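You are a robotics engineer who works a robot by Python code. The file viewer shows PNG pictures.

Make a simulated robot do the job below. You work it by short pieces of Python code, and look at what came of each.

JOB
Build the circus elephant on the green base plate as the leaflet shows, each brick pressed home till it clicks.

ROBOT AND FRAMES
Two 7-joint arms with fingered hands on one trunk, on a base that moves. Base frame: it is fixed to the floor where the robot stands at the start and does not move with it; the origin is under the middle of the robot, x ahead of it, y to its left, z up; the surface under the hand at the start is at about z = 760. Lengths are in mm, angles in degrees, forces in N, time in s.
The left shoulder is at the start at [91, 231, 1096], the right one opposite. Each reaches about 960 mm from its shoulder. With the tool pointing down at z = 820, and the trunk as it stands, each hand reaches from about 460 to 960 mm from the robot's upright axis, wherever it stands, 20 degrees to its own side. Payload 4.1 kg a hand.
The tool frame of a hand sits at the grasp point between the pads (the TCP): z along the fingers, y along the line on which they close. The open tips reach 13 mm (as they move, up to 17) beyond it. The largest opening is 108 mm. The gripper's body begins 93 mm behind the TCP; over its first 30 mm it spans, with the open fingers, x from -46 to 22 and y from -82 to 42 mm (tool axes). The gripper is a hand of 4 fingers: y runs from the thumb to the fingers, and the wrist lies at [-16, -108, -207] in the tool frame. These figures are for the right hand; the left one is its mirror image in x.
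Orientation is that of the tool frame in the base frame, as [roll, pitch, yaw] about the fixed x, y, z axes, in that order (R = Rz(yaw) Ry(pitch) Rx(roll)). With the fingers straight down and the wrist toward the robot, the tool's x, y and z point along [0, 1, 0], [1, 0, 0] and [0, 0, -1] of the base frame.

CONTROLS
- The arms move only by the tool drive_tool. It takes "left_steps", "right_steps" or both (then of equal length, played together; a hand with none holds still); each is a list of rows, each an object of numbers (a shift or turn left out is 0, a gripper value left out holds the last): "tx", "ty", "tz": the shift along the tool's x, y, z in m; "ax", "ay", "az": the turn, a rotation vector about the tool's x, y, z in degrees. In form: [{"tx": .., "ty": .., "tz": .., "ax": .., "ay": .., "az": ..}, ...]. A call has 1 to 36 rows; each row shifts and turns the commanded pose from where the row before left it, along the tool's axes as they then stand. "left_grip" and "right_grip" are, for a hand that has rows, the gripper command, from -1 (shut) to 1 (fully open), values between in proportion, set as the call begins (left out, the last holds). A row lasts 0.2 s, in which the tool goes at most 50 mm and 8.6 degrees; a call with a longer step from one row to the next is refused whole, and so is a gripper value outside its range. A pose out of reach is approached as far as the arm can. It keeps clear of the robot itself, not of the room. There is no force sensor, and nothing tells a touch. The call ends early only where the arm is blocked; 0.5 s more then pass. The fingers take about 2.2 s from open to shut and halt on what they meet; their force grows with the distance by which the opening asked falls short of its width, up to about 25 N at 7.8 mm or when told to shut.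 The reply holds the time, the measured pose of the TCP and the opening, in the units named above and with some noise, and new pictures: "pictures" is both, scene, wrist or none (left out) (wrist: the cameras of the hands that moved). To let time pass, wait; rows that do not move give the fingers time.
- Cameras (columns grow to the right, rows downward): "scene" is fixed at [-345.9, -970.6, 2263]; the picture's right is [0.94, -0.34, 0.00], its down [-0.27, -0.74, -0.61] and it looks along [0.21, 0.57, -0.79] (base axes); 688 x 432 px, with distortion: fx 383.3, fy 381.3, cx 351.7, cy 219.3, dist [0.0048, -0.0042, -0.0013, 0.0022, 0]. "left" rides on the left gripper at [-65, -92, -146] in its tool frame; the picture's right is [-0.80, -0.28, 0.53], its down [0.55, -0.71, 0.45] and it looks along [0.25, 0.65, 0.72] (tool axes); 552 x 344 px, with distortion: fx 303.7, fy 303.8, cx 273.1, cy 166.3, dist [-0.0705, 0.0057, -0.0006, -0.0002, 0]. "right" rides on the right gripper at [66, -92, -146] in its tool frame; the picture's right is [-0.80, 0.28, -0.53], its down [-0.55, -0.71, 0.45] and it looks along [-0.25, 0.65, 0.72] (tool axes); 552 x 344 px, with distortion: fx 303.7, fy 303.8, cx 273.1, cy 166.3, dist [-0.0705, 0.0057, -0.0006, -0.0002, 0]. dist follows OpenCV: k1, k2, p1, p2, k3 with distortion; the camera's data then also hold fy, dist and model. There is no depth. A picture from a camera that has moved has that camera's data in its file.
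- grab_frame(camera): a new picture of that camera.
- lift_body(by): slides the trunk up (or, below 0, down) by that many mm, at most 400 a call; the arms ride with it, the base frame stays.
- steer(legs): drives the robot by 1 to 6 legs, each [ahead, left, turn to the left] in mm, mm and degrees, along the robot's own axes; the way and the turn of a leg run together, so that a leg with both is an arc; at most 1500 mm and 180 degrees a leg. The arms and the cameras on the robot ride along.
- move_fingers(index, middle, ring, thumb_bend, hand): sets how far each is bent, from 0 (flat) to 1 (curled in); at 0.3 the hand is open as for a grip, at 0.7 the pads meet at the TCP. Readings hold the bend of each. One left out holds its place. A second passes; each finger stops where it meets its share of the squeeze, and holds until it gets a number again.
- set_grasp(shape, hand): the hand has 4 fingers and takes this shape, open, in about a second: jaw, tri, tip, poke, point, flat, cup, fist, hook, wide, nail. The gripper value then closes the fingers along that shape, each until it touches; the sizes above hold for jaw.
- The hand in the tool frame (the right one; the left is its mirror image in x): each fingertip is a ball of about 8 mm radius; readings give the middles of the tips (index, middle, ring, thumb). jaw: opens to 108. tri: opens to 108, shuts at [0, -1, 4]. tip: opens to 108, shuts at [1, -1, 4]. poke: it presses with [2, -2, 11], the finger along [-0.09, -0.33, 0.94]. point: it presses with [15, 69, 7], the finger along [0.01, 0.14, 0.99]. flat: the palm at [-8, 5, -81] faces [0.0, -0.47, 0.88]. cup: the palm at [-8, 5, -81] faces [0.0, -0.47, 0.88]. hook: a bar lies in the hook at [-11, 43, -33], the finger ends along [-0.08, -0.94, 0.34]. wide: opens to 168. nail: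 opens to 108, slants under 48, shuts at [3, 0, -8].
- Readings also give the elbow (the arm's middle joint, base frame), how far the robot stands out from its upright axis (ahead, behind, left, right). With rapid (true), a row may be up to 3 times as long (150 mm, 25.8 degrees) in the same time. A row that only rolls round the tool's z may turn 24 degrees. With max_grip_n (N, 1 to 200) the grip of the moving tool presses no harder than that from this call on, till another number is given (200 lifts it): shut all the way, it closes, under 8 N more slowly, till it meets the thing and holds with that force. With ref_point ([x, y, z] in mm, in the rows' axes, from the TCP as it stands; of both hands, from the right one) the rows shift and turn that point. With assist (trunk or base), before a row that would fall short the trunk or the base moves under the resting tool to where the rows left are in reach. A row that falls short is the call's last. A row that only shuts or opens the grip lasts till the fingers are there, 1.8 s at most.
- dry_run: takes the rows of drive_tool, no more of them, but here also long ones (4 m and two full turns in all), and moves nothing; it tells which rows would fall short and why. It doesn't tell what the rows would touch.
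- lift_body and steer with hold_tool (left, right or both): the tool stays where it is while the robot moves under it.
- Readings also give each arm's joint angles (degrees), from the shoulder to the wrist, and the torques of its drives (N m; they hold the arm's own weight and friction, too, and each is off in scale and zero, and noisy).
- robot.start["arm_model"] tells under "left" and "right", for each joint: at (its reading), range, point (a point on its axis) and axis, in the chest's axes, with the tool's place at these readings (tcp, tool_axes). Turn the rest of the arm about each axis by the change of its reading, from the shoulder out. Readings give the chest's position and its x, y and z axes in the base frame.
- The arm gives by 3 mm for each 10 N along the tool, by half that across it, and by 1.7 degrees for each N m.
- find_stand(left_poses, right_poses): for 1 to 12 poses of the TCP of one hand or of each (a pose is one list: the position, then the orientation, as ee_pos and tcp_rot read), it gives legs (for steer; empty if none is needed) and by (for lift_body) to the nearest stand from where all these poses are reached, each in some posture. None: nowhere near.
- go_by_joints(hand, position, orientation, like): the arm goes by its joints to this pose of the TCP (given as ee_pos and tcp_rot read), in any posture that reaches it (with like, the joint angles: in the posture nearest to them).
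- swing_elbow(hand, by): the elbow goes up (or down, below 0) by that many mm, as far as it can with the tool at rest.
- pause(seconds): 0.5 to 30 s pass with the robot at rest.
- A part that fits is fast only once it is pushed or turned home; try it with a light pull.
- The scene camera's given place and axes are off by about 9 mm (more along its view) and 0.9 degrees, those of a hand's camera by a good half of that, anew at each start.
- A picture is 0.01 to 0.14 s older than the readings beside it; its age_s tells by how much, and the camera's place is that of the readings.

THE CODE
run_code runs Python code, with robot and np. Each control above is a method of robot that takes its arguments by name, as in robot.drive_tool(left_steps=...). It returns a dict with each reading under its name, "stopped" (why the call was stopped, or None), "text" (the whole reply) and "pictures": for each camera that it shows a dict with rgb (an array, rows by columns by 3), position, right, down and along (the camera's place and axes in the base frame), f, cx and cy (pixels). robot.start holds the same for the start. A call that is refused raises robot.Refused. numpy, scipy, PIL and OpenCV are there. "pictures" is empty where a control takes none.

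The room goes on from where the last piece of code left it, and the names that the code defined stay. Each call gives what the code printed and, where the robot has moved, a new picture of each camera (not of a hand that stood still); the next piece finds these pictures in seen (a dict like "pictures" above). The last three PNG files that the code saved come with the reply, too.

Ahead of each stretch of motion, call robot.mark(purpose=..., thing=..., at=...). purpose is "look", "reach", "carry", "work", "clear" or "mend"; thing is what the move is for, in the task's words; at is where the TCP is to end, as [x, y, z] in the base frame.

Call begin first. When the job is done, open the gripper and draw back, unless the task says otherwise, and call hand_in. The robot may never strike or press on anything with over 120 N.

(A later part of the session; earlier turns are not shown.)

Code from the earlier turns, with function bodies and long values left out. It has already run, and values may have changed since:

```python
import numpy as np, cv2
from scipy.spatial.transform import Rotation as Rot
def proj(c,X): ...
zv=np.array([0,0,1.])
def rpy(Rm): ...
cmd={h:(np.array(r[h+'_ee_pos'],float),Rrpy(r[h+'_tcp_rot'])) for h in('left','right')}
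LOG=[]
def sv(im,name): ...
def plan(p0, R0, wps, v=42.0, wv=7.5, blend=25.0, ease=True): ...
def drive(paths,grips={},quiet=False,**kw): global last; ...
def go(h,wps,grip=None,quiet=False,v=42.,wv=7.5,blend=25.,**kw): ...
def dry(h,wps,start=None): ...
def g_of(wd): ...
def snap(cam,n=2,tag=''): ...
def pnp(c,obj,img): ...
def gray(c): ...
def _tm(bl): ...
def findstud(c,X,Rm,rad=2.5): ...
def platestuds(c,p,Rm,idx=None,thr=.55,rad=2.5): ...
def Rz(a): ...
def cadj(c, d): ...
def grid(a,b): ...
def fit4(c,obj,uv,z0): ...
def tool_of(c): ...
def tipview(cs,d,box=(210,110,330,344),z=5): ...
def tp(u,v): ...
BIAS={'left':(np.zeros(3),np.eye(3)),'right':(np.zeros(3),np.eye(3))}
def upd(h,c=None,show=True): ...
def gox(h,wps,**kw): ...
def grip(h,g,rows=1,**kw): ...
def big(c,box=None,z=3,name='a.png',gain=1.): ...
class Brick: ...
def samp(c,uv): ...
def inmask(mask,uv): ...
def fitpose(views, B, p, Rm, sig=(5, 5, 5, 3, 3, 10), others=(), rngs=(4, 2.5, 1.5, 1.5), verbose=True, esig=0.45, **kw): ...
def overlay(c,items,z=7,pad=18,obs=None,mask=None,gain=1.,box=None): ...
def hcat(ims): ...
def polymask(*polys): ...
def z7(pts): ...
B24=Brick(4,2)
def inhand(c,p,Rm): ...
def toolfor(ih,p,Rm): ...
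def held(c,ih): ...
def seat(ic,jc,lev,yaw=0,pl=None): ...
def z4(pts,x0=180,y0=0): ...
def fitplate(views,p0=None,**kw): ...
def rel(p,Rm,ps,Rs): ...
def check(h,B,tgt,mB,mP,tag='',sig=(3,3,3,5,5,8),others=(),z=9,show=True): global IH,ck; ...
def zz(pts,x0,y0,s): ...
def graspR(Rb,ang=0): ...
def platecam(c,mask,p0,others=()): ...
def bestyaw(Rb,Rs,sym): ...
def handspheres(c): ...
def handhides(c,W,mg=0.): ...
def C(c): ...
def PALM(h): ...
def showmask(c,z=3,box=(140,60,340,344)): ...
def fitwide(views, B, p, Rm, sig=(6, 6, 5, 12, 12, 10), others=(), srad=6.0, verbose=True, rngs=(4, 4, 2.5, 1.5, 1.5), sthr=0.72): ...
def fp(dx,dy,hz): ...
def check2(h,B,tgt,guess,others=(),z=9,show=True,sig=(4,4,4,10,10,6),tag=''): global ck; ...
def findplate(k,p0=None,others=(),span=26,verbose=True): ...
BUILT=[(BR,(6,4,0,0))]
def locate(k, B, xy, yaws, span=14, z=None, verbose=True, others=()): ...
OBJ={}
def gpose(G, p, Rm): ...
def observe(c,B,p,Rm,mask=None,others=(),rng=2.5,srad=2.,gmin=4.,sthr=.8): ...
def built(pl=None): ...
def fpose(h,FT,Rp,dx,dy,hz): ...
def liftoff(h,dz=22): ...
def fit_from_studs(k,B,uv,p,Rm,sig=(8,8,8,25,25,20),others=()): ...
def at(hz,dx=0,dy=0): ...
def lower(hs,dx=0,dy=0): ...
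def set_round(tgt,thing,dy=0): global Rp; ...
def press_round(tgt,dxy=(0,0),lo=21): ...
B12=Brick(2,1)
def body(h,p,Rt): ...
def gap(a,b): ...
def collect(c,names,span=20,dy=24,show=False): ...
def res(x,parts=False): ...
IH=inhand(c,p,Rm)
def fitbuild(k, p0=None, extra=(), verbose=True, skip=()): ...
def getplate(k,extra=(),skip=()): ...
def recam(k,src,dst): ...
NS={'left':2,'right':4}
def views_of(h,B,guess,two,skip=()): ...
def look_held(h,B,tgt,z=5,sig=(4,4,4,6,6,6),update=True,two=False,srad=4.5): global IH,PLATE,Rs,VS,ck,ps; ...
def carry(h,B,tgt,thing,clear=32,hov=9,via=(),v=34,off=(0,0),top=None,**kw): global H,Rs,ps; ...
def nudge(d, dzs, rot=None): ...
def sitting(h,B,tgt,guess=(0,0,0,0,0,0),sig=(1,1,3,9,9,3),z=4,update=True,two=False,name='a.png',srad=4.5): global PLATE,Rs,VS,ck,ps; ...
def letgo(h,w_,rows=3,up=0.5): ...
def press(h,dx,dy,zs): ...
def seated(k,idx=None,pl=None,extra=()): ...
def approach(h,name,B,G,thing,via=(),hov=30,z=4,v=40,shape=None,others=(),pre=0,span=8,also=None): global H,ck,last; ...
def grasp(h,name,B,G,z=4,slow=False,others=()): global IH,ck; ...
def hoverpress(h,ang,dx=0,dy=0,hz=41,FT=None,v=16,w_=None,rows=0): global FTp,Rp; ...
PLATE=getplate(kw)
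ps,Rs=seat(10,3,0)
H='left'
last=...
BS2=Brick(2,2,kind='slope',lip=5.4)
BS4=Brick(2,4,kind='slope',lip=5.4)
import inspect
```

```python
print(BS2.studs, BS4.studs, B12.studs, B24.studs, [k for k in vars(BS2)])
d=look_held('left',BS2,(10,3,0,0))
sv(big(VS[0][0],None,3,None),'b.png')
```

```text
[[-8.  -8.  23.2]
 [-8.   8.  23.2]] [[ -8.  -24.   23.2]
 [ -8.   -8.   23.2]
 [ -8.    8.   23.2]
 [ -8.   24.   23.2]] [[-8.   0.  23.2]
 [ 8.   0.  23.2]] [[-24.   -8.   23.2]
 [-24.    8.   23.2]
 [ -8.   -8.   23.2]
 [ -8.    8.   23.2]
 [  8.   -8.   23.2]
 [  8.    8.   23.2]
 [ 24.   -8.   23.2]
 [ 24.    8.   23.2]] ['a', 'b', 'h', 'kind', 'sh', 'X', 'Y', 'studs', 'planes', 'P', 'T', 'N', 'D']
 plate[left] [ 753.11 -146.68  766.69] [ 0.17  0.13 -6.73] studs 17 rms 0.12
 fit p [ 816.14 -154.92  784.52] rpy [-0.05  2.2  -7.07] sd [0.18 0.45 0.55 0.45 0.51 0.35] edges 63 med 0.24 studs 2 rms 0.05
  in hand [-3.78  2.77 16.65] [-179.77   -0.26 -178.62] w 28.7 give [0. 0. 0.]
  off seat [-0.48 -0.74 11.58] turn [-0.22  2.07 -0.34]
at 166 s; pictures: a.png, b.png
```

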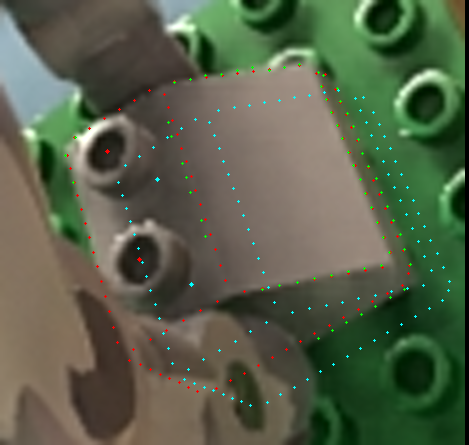

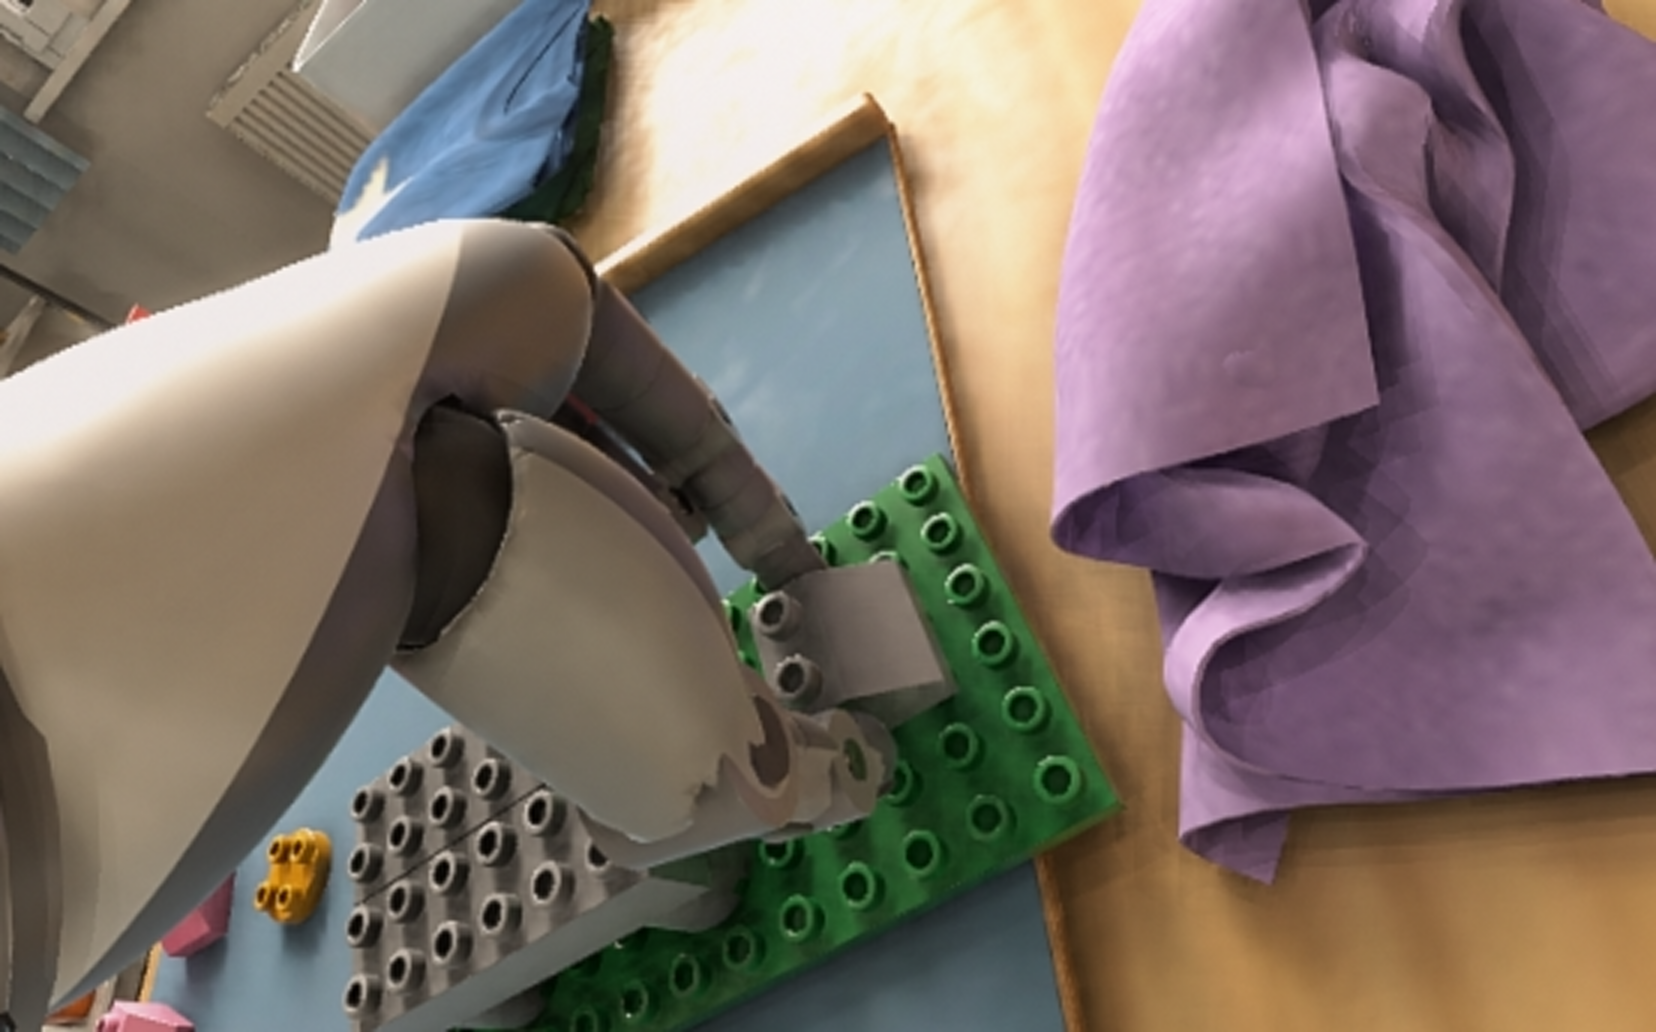

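```python
robot.mark(purpose='carry',thing='grey 2x2 slope (trunk tip)',at=toolfor(IH,ps,Rs)[0].tolist())
lower([7,4.5,3,2.4])
d=look_held('left',BS2,(10,3,0,0),update=False)
```

```text
left t=167.3 pos [ 812.3 -157.9  791.2] rot [-179.5, 0.3, 174.5] err [-0.77 -0.02  0.31] aerr [-0.04, -0.1, -0.14] w 27.3 q [89.3, 22.7, -93.9, 35.8, -98.1, 103.5, -46.8] stopped None
 plate[left] [ 752.72 -147.75  766.34] [ 0.07  0.27 -6.68] studs 16 rms 0.10
 fit p [ 816.36 -155.2   774.08] rpy [ 1.93 -1.01 -7.34] sd [0.17 0.44 0.57 0.45 0.54 0.37] edges 58 med 0.14 studs 2 rms 0.05
  in hand [-3.8   3.66 17.48] [-177.73    0.93 -177.87] w 27.3 give [-0.4  -1.8  -0.41]
  off seat [0.04 0.01 1.65] turn [ 1.86 -1.3  -0.64]
at 167 s; pictures: scene, left, a.png
```

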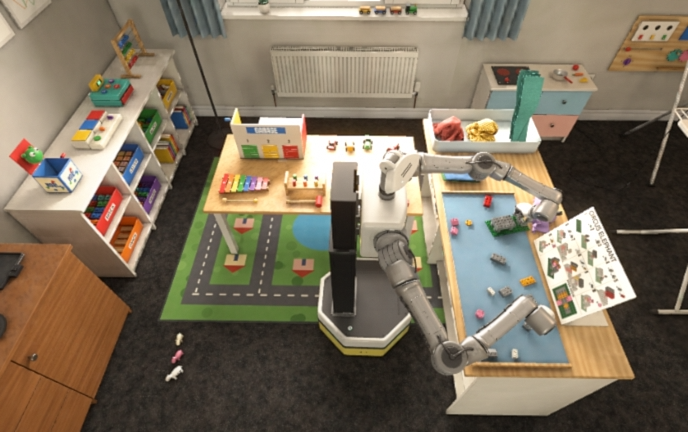

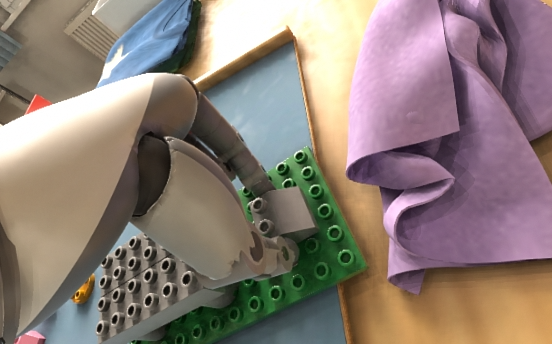

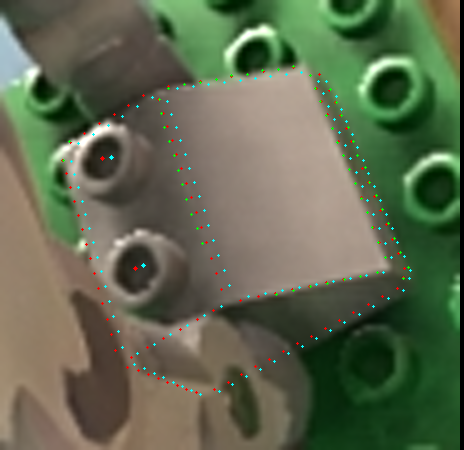

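```python
PLATE=getplate(VS[0][0],extra=[(BS2,*seat(10,3,0,0))]);ps,Rs=seat(10,3,0,0)
BIAS['left']=(BIAS['left'][0]+np.array([-0.3,-0.9,0]),BIAS['left'][1])
robot.mark(purpose='work',thing='grey 2x2 slope (trunk tip): press home',at=(ps+Rs@np.array([-5,0,35])).tolist())
letgo('left',40,rows=3)
hoverpress('left',90,dx=-5,dy=0,hz=39,FT=(-1,-0.5,4),w_=1,rows=5)
d=sitting('left',BS2,(10,3,0,0),guess=(0,0,2,0,0,0),z=5)
print(last['left_fingertips'],last['left_width'])
```

```text
plate[left] [ 752.72 -147.75  766.34] [ 0.07  0.27 -6.68] studs 16 rms 0.10
left t=171.2 pos [ 810.9 -153.8  814.8] rot [-179.6, 0.1, 173.5] err [-0.45  0.66  0.44] aerr [-0.1, -0.29, 0.19] w 1.3 q [91.1, 25.1, -93.7, 39.7, -97.6, 104.8, -46.8] stopped None
 plate[left] [ 753.17 -146.36  765.56] [ 0.05  0.23 -6.76] studs 26 rms 0.09
 fit p [ 815.94 -156.58  775.86] rpy [ 0.75  5.42 -5.26] sd [0.18 0.36 0.73 0.61 0.78 0.36] edges 83 med 0.31 studs 0 rms 0.00
  off seat [-0.5  -2.74  4.15] turn [0.62 5.21 1.47]
  tips on seat [[-5.0, 7.9, 37.5], [-5.9, -10.0, 39.4]] give [ 0.12  0.86 -1.39] tq [19.58, 5.15, 7.2, -2.26]
[[-1.2, 7.9, 4.8], [9.3, -4.0, -51.0], [26.9, -7.7, -60.5], [-0.3, -10.0, 3.0]] 1.3
at 171 s; pictures: scene, left, a.png
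```

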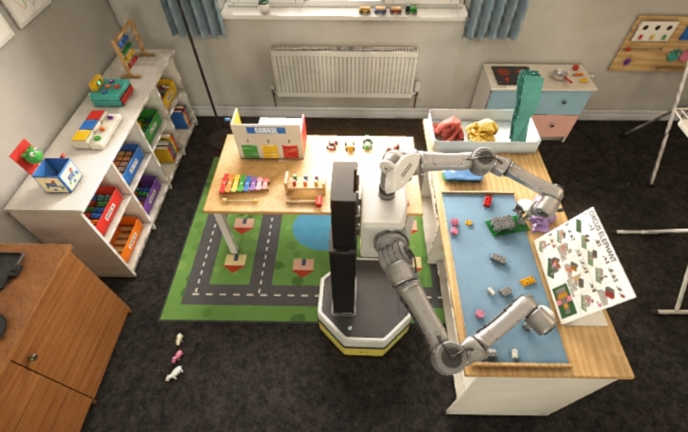

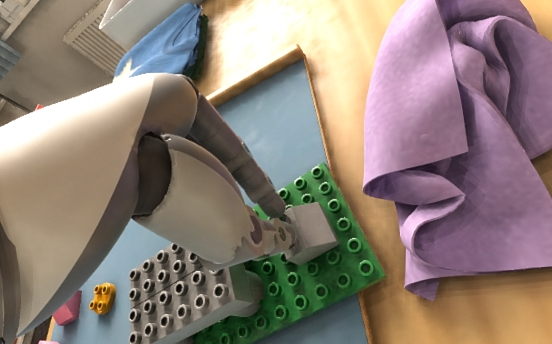

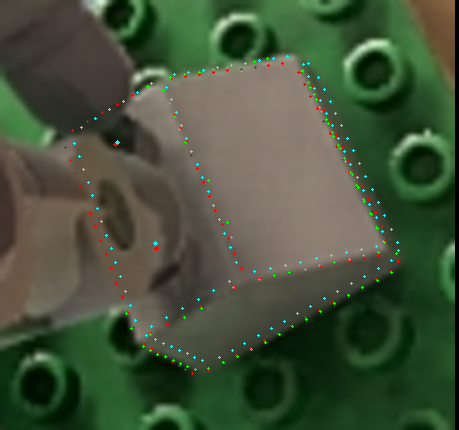

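```python
k=VS[0][0];p,Rm=seat(10,3,0,0)
for s in [(.3,.3,3,5,5,1),(1,1,3,5,5,2)]:
    ph,Rh=fitpose([(k,None)],BS2,p+zv*2,Rm,sig=s,others=built(),rngs=(3,2,1.5,1.5));rel(ph,Rh,p,Rm);print(fitpose.cost)
sv(hcat([big(k,(265,185,350,280),9,None,1.3),overlay(k,[(BS2,ph,Rh),(BS2,p,Rm)],z=9,box=[265,185,350,280],gain=1.3)]),'a.png')
```

```text
fit p [ 815.27 -152.94  772.56] rpy [ 6.08  7.88 -6.22] sd [0.13 0.27 0.52 0.75 0.89 0.35] edges 71 med 0.25 studs 0 rms 0.00
  off seat [-1.58  0.79  0.85] turn [5.98 7.68 0.13]
20.388956021313263
 fit p [ 816.19 -156.48  775.3 ] rpy [ 0.27  3.59 -5.64] sd [0.18 0.35 0.75 0.62 0.91 0.38] edges 84 med 0.27 studs 0 rms 0.00
  off seat [-0.26 -2.62  3.59] turn [0.18 3.36 1.12]
27.003741790905767
at 171 s; pictures: a.png
```

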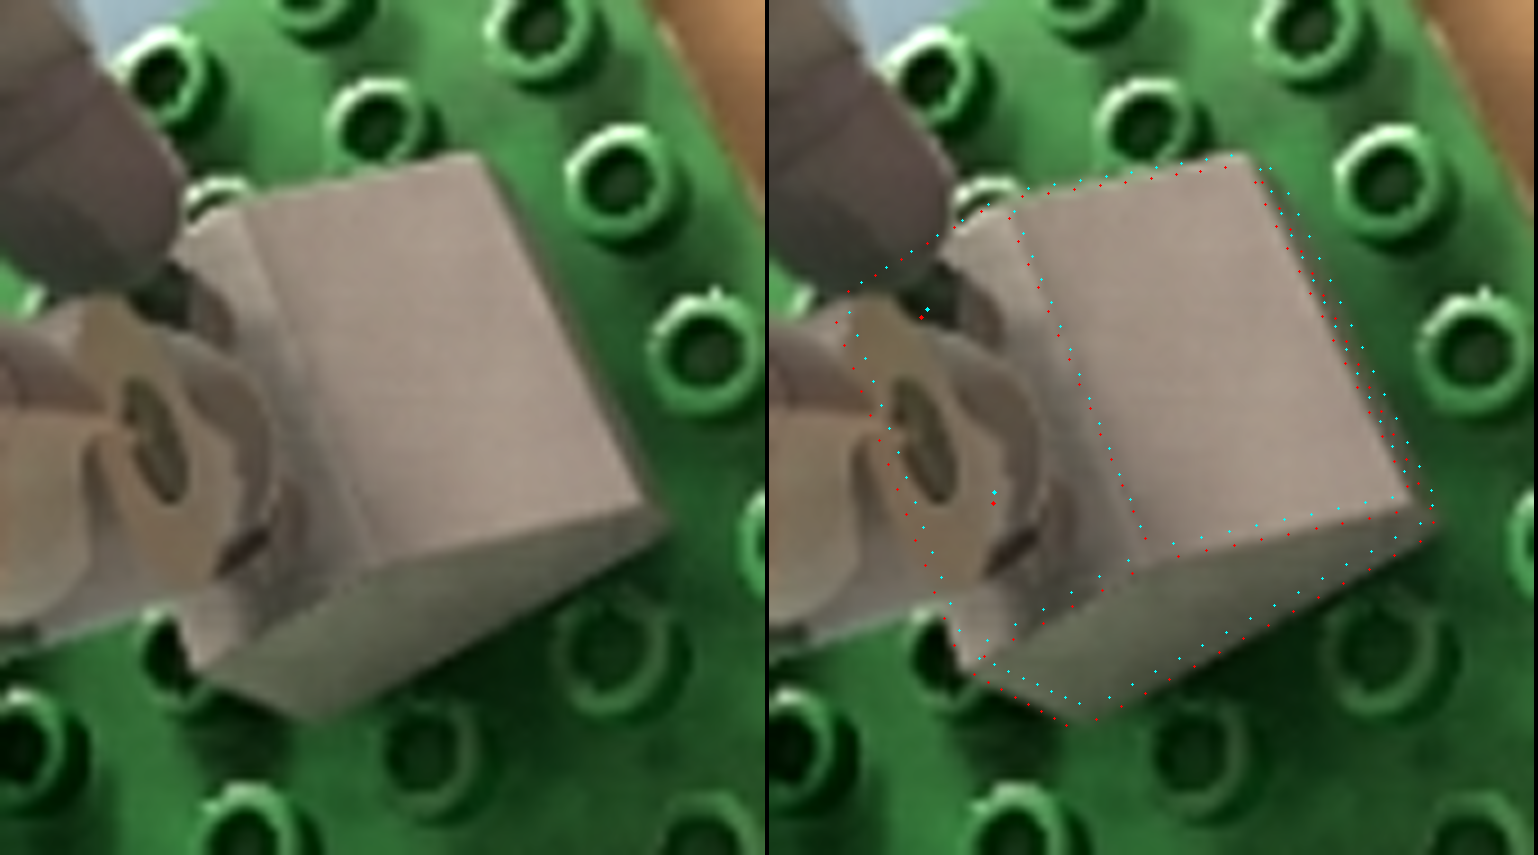

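```python
press('left',-5.5,0.7,[36,33,30,27,24,22,22])
d=sitting('left',BS2,(10,3,0,0),guess=(0,0,0.5,0,0,0),z=6,update=False,sig=(.5,.5,3,5,5,2))
```

```text
left t=173.1 pos [ 811.4 -154.6  809.8] rot [-179.5, 0.0, 173.2] err [ 0.24 -1.37 11.77] aerr [-0.49, -0.42, 0.09] w 0.1 q [90.6, 24.6, -93.8, 38.3, -97.8, 104.1, -47.9] stopped None
 plate[left] [ 753.74 -146.98  766.38] [ 0.13  0.12 -6.76] studs 24 rms 0.11
 fit p [ 818.48 -154.08  772.45] rpy [  6.12 -13.28  -4.68] sd [0.19 0.34 0.65 0.79 2.02 0.85] edges 51 med 0.19 studs 0 rms 0.00
  off seat [ 1.12  0.59 -0.2 ] turn [  6.2  -13.27   2.8 ]
  tips on seat [[-3.6, 4.7, 33.5], [-4.5, -6.7, 33.3]] give [ 1.2  -1.82 12.96] tq [7.18, 1.16, 2.39, -0.63]
at 173 s; pictures: scene, left, a.png
```

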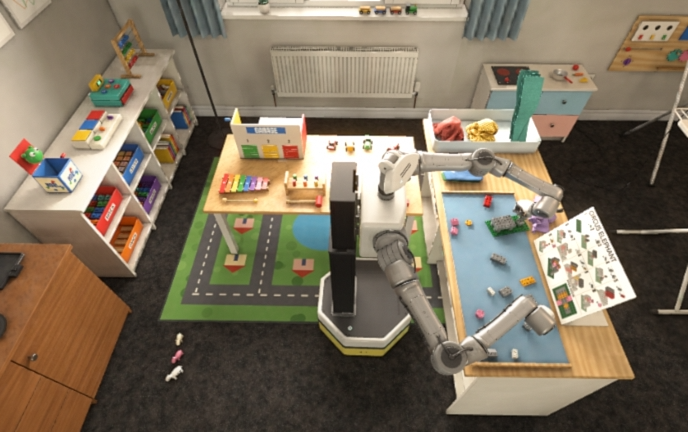

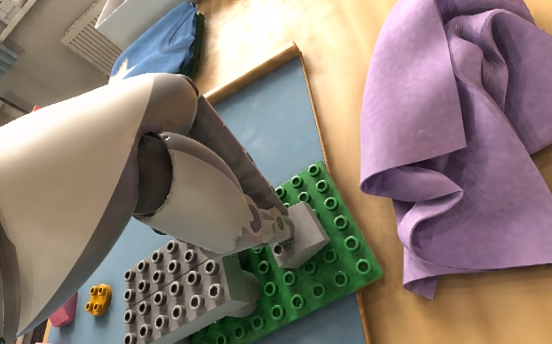

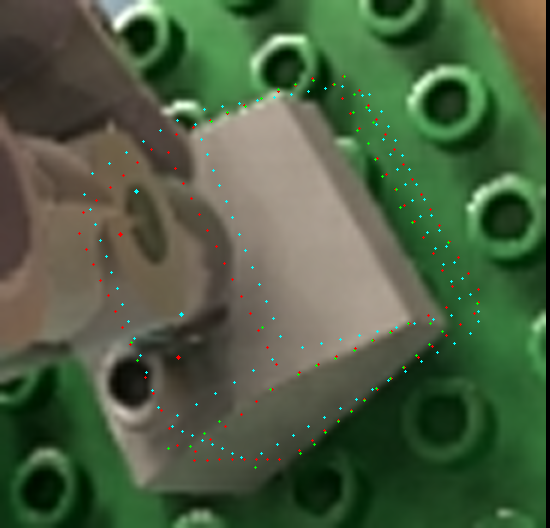

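```python
k=VS[0][0];p,Rm=seat(10,3,0,0)
res=[]
for g in [(-6,-3,3,0,-15,5),(-6,-3,5,0,-25,10),(-4,-5,5,10,-15,10),(-8,0,6,0,-20,0),(-6,-4,4,0,-10,12)]:
    ph,Rh=fitwide([(k,None)],BS2,p+Rm@np.array(g[:3],float),Rm@Rot.from_rotvec(np.radians(g[3:])).as_matrix(),sig=(8,8,8,20,20,20),others=built(),rngs=(7,6,4,4,2.5,1.5,1.5),srad=7);d=rel(ph,Rh,p,Rm);res.append((ph,Rh));print(fitpose.cost)
bx=[255,185,350,280]
sv(hcat([big(k,bx,9,None,1.3),overlay(k,[(BS2,*res[1]),(BS2,p,Rm)],z=9,box=bx,gain=1.3)]),'a.png')
```

```text
fit p [ 814.29 -157.17  777.88] rpy [  2.36 -12.95  -1.94] sd [0.18 0.31 0.65 0.46 0.64 0.32] edges 80 med 0.18 studs 1 rms 0.07
  off seat [-2.08 -3.53  6.16] turn [  2.83 -13.07   5.08]
19.157989452401385
 fit p [ 813.69 -160.16  783.67] rpy [  1.05 -21.55  -2.15] sd [0.21 0.44 0.88 0.6  1.43 0.44] edges 50 med 0.15 studs 0 rms 0.00
  off seat [-2.34 -6.56 11.96] turn [  1.84 -21.72   4.77]
11.584957971988306
 fit p [ 814.3  -157.19  777.92] rpy [  2.38 -12.93  -1.94] sd [0.18 0.31 0.65 0.45 0.63 0.33] edges 81 med 0.17 studs 1 rms 0.07
  off seat [-2.07 -3.54  6.2 ] turn [  2.85 -13.05   5.08]
19.272082121552188
 fit p [ 818.17 -164.1   787.84] rpy [ -8.42 -29.75 -12.26] sd [0.24 0.38 0.78 0.61 1.   0.57] edges 53 med 0.29 studs 0 rms 0.00
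  off seat [ 2.55 -9.94 16.15] turn [ -9.69 -29.51  -7.55]
16.715847174464592
 fit p [ 814.33 -157.24  778.09] rpy [  2.47 -12.86  -1.89] sd [0.18 0.31 0.65 0.44 0.65 0.31] edges 80 med 0.17 studs 1 rms 0.07
  off seat [-2.03 -3.58  6.37] turn [  2.94 -12.97   5.14]
20.368055668410666
at 173 s; pictures: a.png
```

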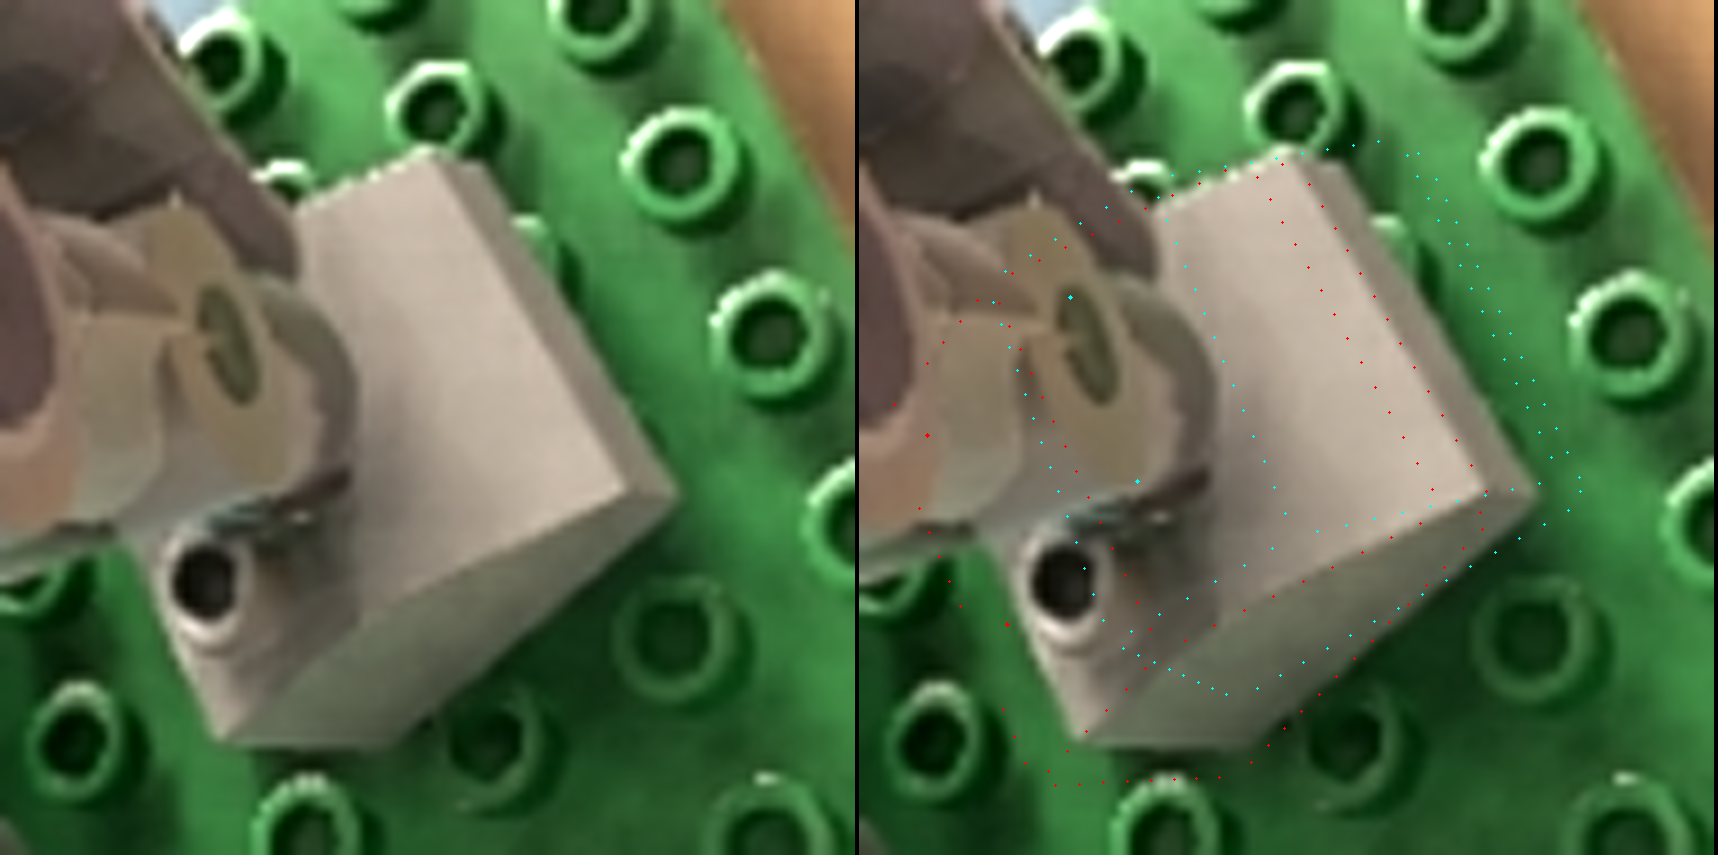

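```python
robot.mark(purpose='mend',thing='grey 2x2 slope (trunk tip): off its studs',at=(ps+Rs@np.array([-5,0,46])).tolist())
press('left',-5.5,0.7,[25,28,31,34,37,41,44])
c2=snap('right',NS['right'],tag='side');k2=C(c2)
print(proj(k2,ps))
c=snap('left',NS['left'],tag='v');k=C(c)
sv(big(k2,None,3,None),'a.png');sv(big(k,[235,175,350,290],9,None,1.3),'b.png')
```

```text
left t=175.0 pos [ 810.  -153.8  820.5] rot [-179.7, -0.4, 173.0] err [-1.24 -0.54  0.47] aerr [-0.24, -0.04, -0.11] w 0.1 q [91.6, 25.3, -93.8, 39.5, -97.5, 105.3, -47.9] stopped None
[[ 163.09 -132.94]]
at 177 s; pictures: scene, left, a.png, b.png
```

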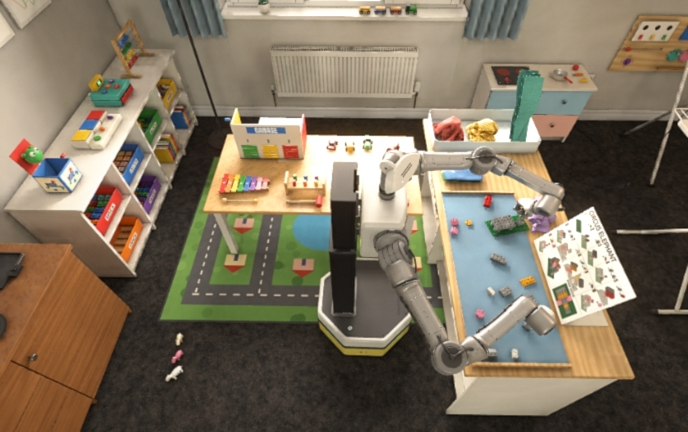

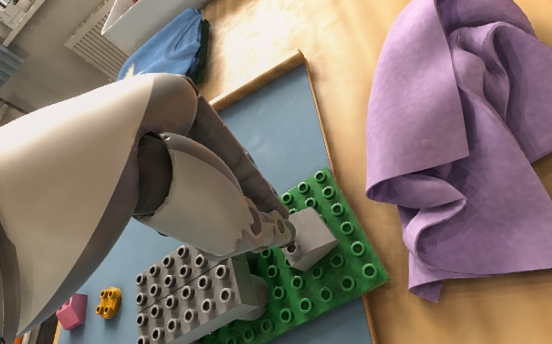

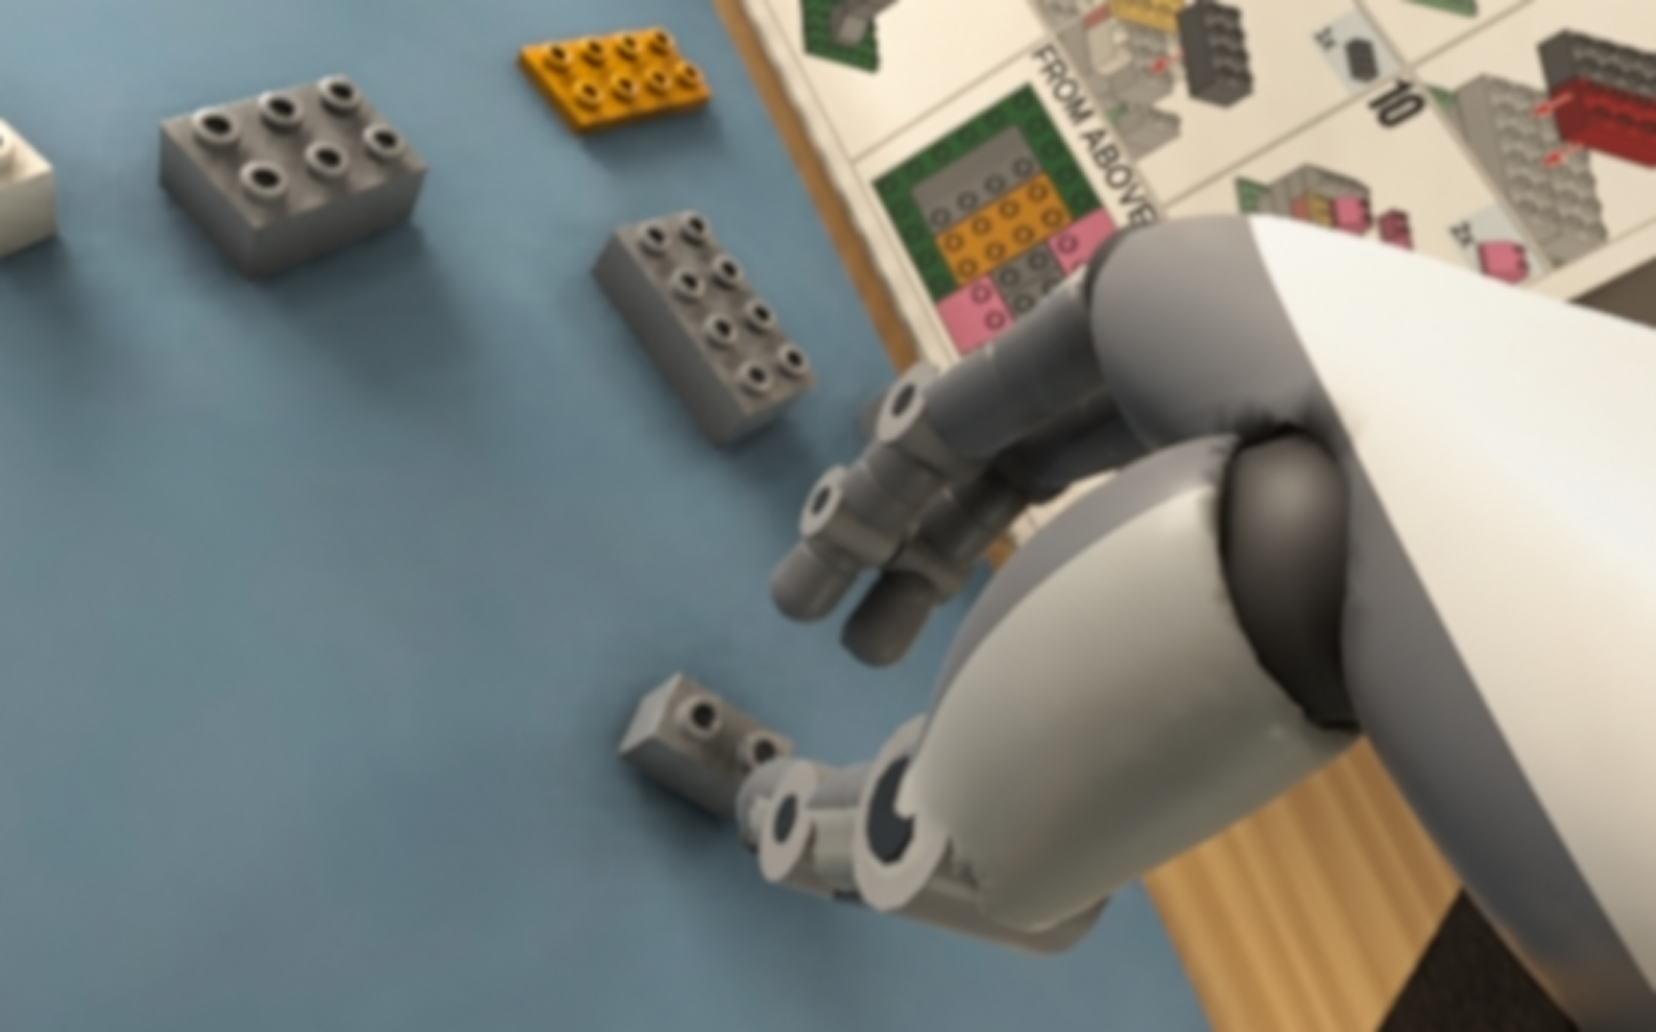

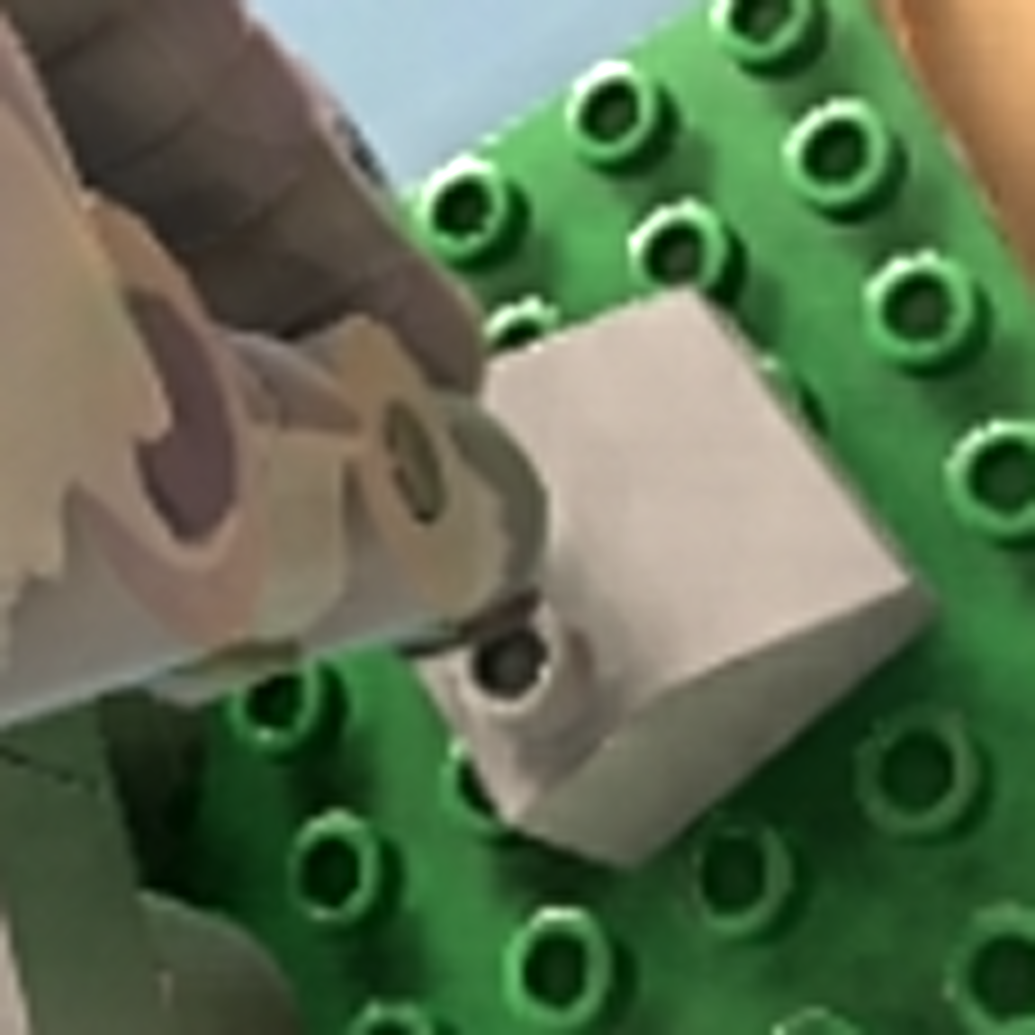

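```python
upd('left',c)
PLATE=getplate(k,extra=[(BS2,*seat(10,3,0.2,10))]);ps,Rs=seat(10,3,0,0);p,Rm=ps,Rs
res=[]
for g,s in [((-1,-3.5,4,0,0,10),(8,8,8,10,10,10)),((-1,-3.5,4,0,0,12),(8,8,.1,.5,.5,10)),((-1,-3.5,4,0,0,12),(8,8,.1,5,5,10))]:
    ph,Rh=fitwide([(k,None)],BS2,p+Rm@np.array(g[:3],float),Rm@Rot.from_rotvec(np.radians(g[3:])).as_matrix(),sig=s,others=built(),rngs=(6,4,4,2.5,1.5,1.5),srad=7);d=rel(ph,Rh,p,Rm);res.append((ph,Rh));print(fitpose.cost)
bx=[265,195,350,280]
sv(hcat([overlay(k,[(BS2,*r),(BS2,p,Rm)],z=7,box=bx,gain=1.3) for r in res]),'a.png')
print(BS2.a,BS2.b,BS2.X,BS2.Y,BS2.planes)
```

```text
true left [ 811.75 -151.77  820.75] [-179.94   -0.47  172.95] bias [0.51 1.49 0.72] [ 0.01 -0.   -0.16]
 plate[left] [ 753.67 -146.18  766.85] [-0.    0.17 -6.82] studs 26 rms 0.09
 fit p [ 814.62 -155.66  778.22] rpy [ 0.53 -1.93  3.67] sd [0.18 0.33 0.67 0.46 0.77 0.33] edges 83 med 0.18 studs 0 rms 0.00
  off seat [-2.39 -2.17  5.15] turn [ 0.69 -2.04 10.5 ]
12.826851132602968
 fit p [ 814.   -155.24  777.09] rpy [ 0.23 -0.28  3.8 ] sd [0.07 0.09 0.1  0.35 0.4  0.33] edges 86 med 0.17 studs 0 rms 0.00
  off seat [-3.05 -1.83  4.01] turn [ 0.24 -0.43 10.62]
21.328885232485295
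 fit p [ 814.38 -155.17  777.09] rpy [ 0.33 -2.27  3.6 ] sd [0.07 0.09 0.1  0.49 0.67 0.3 ] edges 83 med 0.19 studs 0 rms 0.00
  off seat [-2.68 -1.71  4.02] turn [ 0.52 -2.4  10.43]
13.875427158855063
2 2 15.75 15.75 [(array([0., 1., 0.]), 15.75), (array([ 0., -1.,  0.]), 15.75), (array([ 0.,  0., -1.]), np.float64(0.0)), (array([1., 0., 0.]), np.float64(15.75)), (array([0.66, 0.  , 0.75]), np.float64(14.44094952353408)), (array([0., 0., 1.]), np.float64(19.2)), (array([-1.,  0.,  0.]), np.float64(15.75))]
at 177 s; pictures: a.png
```

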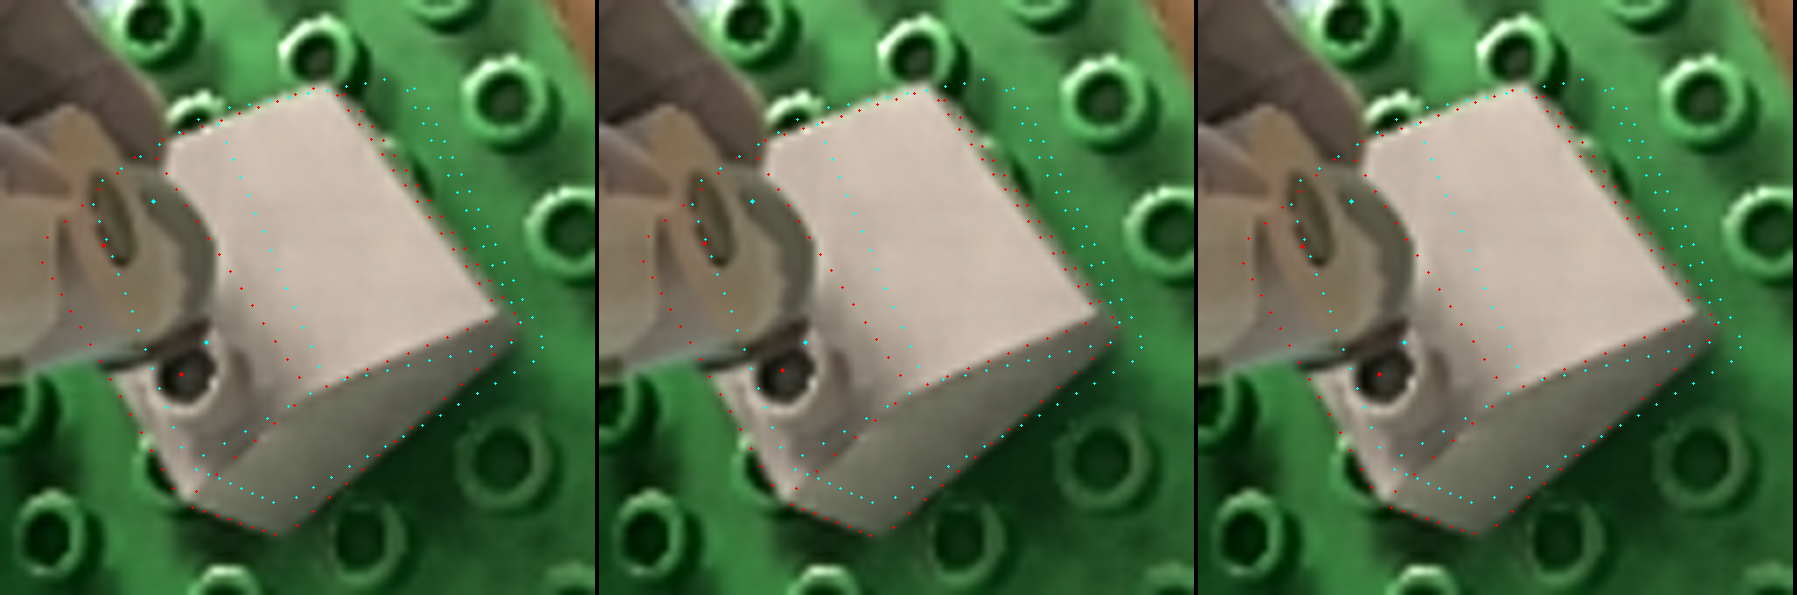

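```python
OBJ['gs2']=(ps+Rs@np.array([-2.9,-1.8,4.0]),Rs@Rz(10.5))
GS=dict(ang=86,pt=(-3,0,13),at=(-1,0.5,3.8),open=42,close=17,force=8)
pg,Rg=gpose(GS,*OBJ['gs2']);print(pg,rpy(Rg))
dry('left',[(pg+zv*28,Rg),(pg,Rg)])
print([ (j['range']) for j in robot.start['arm_model']['left']['joints']] if 'joints' in robot.start['arm_model']['left'] else robot.start['arm_model']['left'])
for c_ in LOG[-12:]: print(c_['tag'],c_['name'],c_['rd'].get('left_fingertips'),c_['rd'].get('left_width'))
```

```text
[ 810.2  -155.92  793.88] [179.98  -0.17 179.68]
1 every row is in reach
{'at': [107.28, 41.44, -74.65, 78.39, -101.16, 81.41, -118.56], 'range': [[-66.0, 170.0], [-23.0, 147.0], [-147.0, 147.0], [2.0, 144.0], [-164.0, 164.0], [-115.0, 115.0], [-172.0, 172.0]], 'point': [[73.1, 172.3, -3.3], [94.0, 237.7, 23.1], [194.1, 273.9, 66.3], [437.2, 328.3, 170.0], [511.8, 252.5, 199.3], [571.3, 26.5, 204.1], [604.2, 26.1, 160.1]], 'axis': [[-0.0009, -0.9572, -0.2896], [-0.2943, -0.2765, 0.9148], [-0.8717, -0.3147, -0.3755], [0.3875, 0.0262, -0.9215], [-0.4692, 0.8661, -0.1727], [0.7035, 0.4847, 0.5197], [-0.5978, 0.0083, 0.8016]], 'slides': [False, False, False, False, False, False, False], 'tcp': [678.5, 8.1, -3.2], 'tool_axes': [[-0.0011, 0.9999, -0.0112], [1.0, 0.001, -0.005], [-0.005, -0.0112, -0.9999]]}
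side left [[-8.8, 27.7, 4.1], [9.7, 27.4, 4.8], [26.6, -7.4, -60.3], [1.9, -27.0, 2.6]] 37.3
pre g12a right [[-8.8, 27.7, 4.1], [9.7, 27.4, 4.8], [26.6, -7.4, -60.3], [1.9, -27.0, 2.6]] 37.3
wait left [[-8.8, 27.7, 4.1], [9.7, 27.4, 4.8], [26.6, -7.4, -60.3], [1.9, -27.0, 2.6]] 37.3
pre gs left [[0.1, 60.7, 3.5], [10.4, -2.9, -47.8], [26.6, -7.4, -60.3], [6.9, -60.0, 2.2]] 98.9
held gs left [[-1.6, 21.2, 4.0], [8.7, -3.7, -56.5], [27.0, -7.8, -64.8], [1.3, -22.1, 3.6]] 27.6
v left [[0.1, 20.6, 4.0], [8.8, -2.9, -62.9], [26.7, -5.4, -71.2], [1.3, -22.1, 3.6]] 28.7
v left [[0.1, 20.6, 4.0], [8.8, -2.9, -62.9], [26.7, -5.4, -71.2], [1.3, -22.1, 3.6]] 28.7
v left [[0.1, 20.6, 4.0], [8.8, -2.9, -62.9], [26.7, -5.4, -71.2], [1.3, -22.1, 3.6]] 27.3
v left [[-1.2, 7.9, 4.8], [9.3, -4.0, -51.0], [26.9, -7.7, -60.5], [-0.3, -10.0, 3.0]] 1.3
v left [[-2.1, 4.6, 4.5], [8.9, -4.5, -52.9], [26.6, -7.8, -61.1], [-1.2, -6.8, 4.8]] 0.1
side right [[-1.3, 3.3, 4.0], [8.9, -4.5, -52.9], [26.7, -8.3, -61.9], [-0.5, -8.7, 3.8]] 0.1
v left [[-1.3, 3.3, 4.0], [8.9, -4.5, -52.9], [26.7, -8.3, -61.9], [-0.5, -8.7, 3.8]] 0.1
at 179 s; pictures: scene
```

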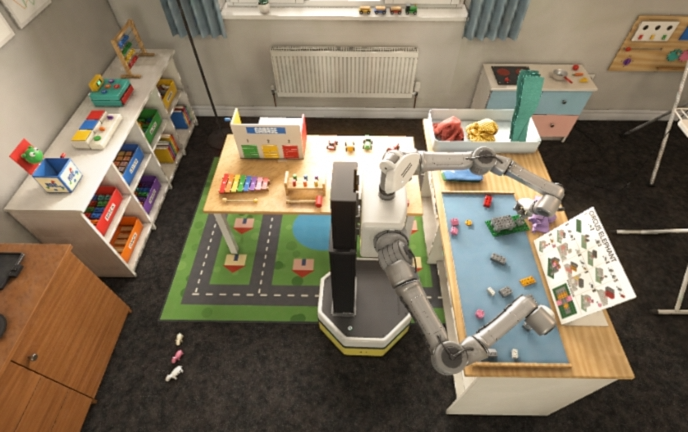

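```python
robot.mark(purpose='mend',thing='grey 2x2 slope (trunk tip): grip anew',at=pg.tolist())
b,Bb=BIAS['left'];H='left'
p0,R0=cmd['left']
pa=plan(p0,R0,[(pg+zv*24-b,Bb.T@Rg)],v=2,wv=1.7,ease=False)[:]
pa+=plan(*pa[-1],[(pg+zv*2-b,Bb.T@Rg)],v=7)+[(pg-b,Bb.T@Rg)]
print(len(pa));drive({'left':pa},{'left':g_of(42)})
def restfit(h,B,tgt,guess,z=4.,sz=.1,st=3,zoom=6,two=False,name='a.png',update=True):
    # brick resting at a known height over its seat: sideways offset from one picture
    global PLATE,ps,Rs,VS,ck
    c,vs,pl=views_of(h,B,lambda c:seat(*tgt),two,skip=(tgt,));VS=vs;ck=vs[0][0];restfit.c=c
    p,Rm=seat(*tgt,pl=pl);oth=[(b_,*seat(*t,pl=pl)) for b_,t in BUILT if t!=tgt]
    p1=p+Rm@np.array([guess[0],guess[1],z]);R1=Rm@Rz(guess[2])
    ph,Rh=fitwide(vs,B,p1,R1,sig=(6,6,.05,st,st,8),others=oth,srad=6,verbose=False)
    ph=ph+Rm[:,2]*(z-(Rm.T@(ph-p))[2])
    ph,Rh=fitpose(vs,B,ph,Rh,sig=(6,6,sz,st,st,8),others=oth,rngs=(2.5,1.5,1.5));ob=fitpose.obs
    d=rel(ph,Rh,p,Rm);restfit.ih=inhand(c,ph,Rh);ft=np.array(last[h+'_fingertips']);pt,Rt=tool_of(c)
    print('  in hand',restfit.ih[0],rpy(restfit.ih[1]),'tips',[f for f in ft.tolist() if f[2]>-30],'w',last[h+'_width'])
    print('  tips on seat',[t for t,f in zip(((ft@Rt.T+pt-p)@Rm).round(1).tolist(),ft) if f[2]>-30])
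    if update: PLATE=pl;ps,Rs=seat(*tgt)
    if name: sv(hcat([overlay(k,[(B,ph,Rh),(B,p,Rm)],z=zoom,obs=o,gain=1.2,pad=12) for (k,_),o in zip(vs,ob)]),name)
    return d
d=restfit('left',BS2,(10,3,0,0),(-2.9,-1.8,10.5),name='b.png')
if abs(restfit.ih[0][1])<4:
    grip('left',g_of(17),max_grip_n=8)
    d=restfit('left',BS2,(10,3,0,0),(-2.9,-1.8,10.5))
```

```text
10
left t=181.3 pos [ 809.7 -156.7  793. ] rot [-180.0, -0.1, 179.7] err [ 0.    0.71 -0.16] aerr [-0.01, -0.07, -0.14] w 41.7 q [89.2, 21.1, -93.7, 31.7, -96.8, 106.0, -45.0] stopped None
 plate[left] [ 753.31 -146.56  766.53] [ 0.1   0.07 -6.74] studs 13 rms 0.10
 fit p [ 813.79 -155.3   776.84] rpy [ 0.82 -0.74  4.06] sd [0.06 0.11 0.1  0.39 0.33 0.25] edges 75 med 0.22 studs 2 rms 0.07
  off seat [-2.92 -1.56  3.99] turn [ 0.78 -0.72 10.81]
  in hand [-4.23  0.72 17.12] [-179.28    0.94  175.73] tips [[0.2, 28.3, 3.7], [1.3, -30.1, 2.7]] w 41.7
  tips on seat [[-10.4, 25.4, 17.4], [-4.9, -32.8, 18.4]]
 grip left 182.6 w 26.8 [[-1.0, 21.3, 4.7], [9.5, -4.6, -57.7], [26.4, -7.0, -65.5], [0.7, -21.9, 3.0]] None
 plate[left] [ 753.18 -146.25  766.7 ] [ 0.13  0.1  -6.77] studs 18 rms 0.10
 fit p [ 814.31 -153.94  776.98] rpy [-0.47  0.08  0.81] sd [0.07 0.12 0.1  0.43 0.35 0.27] edges 69 med 0.26 studs 2 rms 0.08
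  off seat [-2.41 -0.41  3.99] turn [-0.61 -0.04  7.58]
  in hand [-4.83  2.08 17.15] [179.44   0.11 179.  ] tips [[-1.0, 21.3, 4.7], [0.7, -21.9, 3.0]] w 26.8
  tips on seat [[-8.4, 18.3, 16.4], [-5.1, -24.8, 18.2]]
at 183 s; pictures: scene, left, b.png, a.png
```

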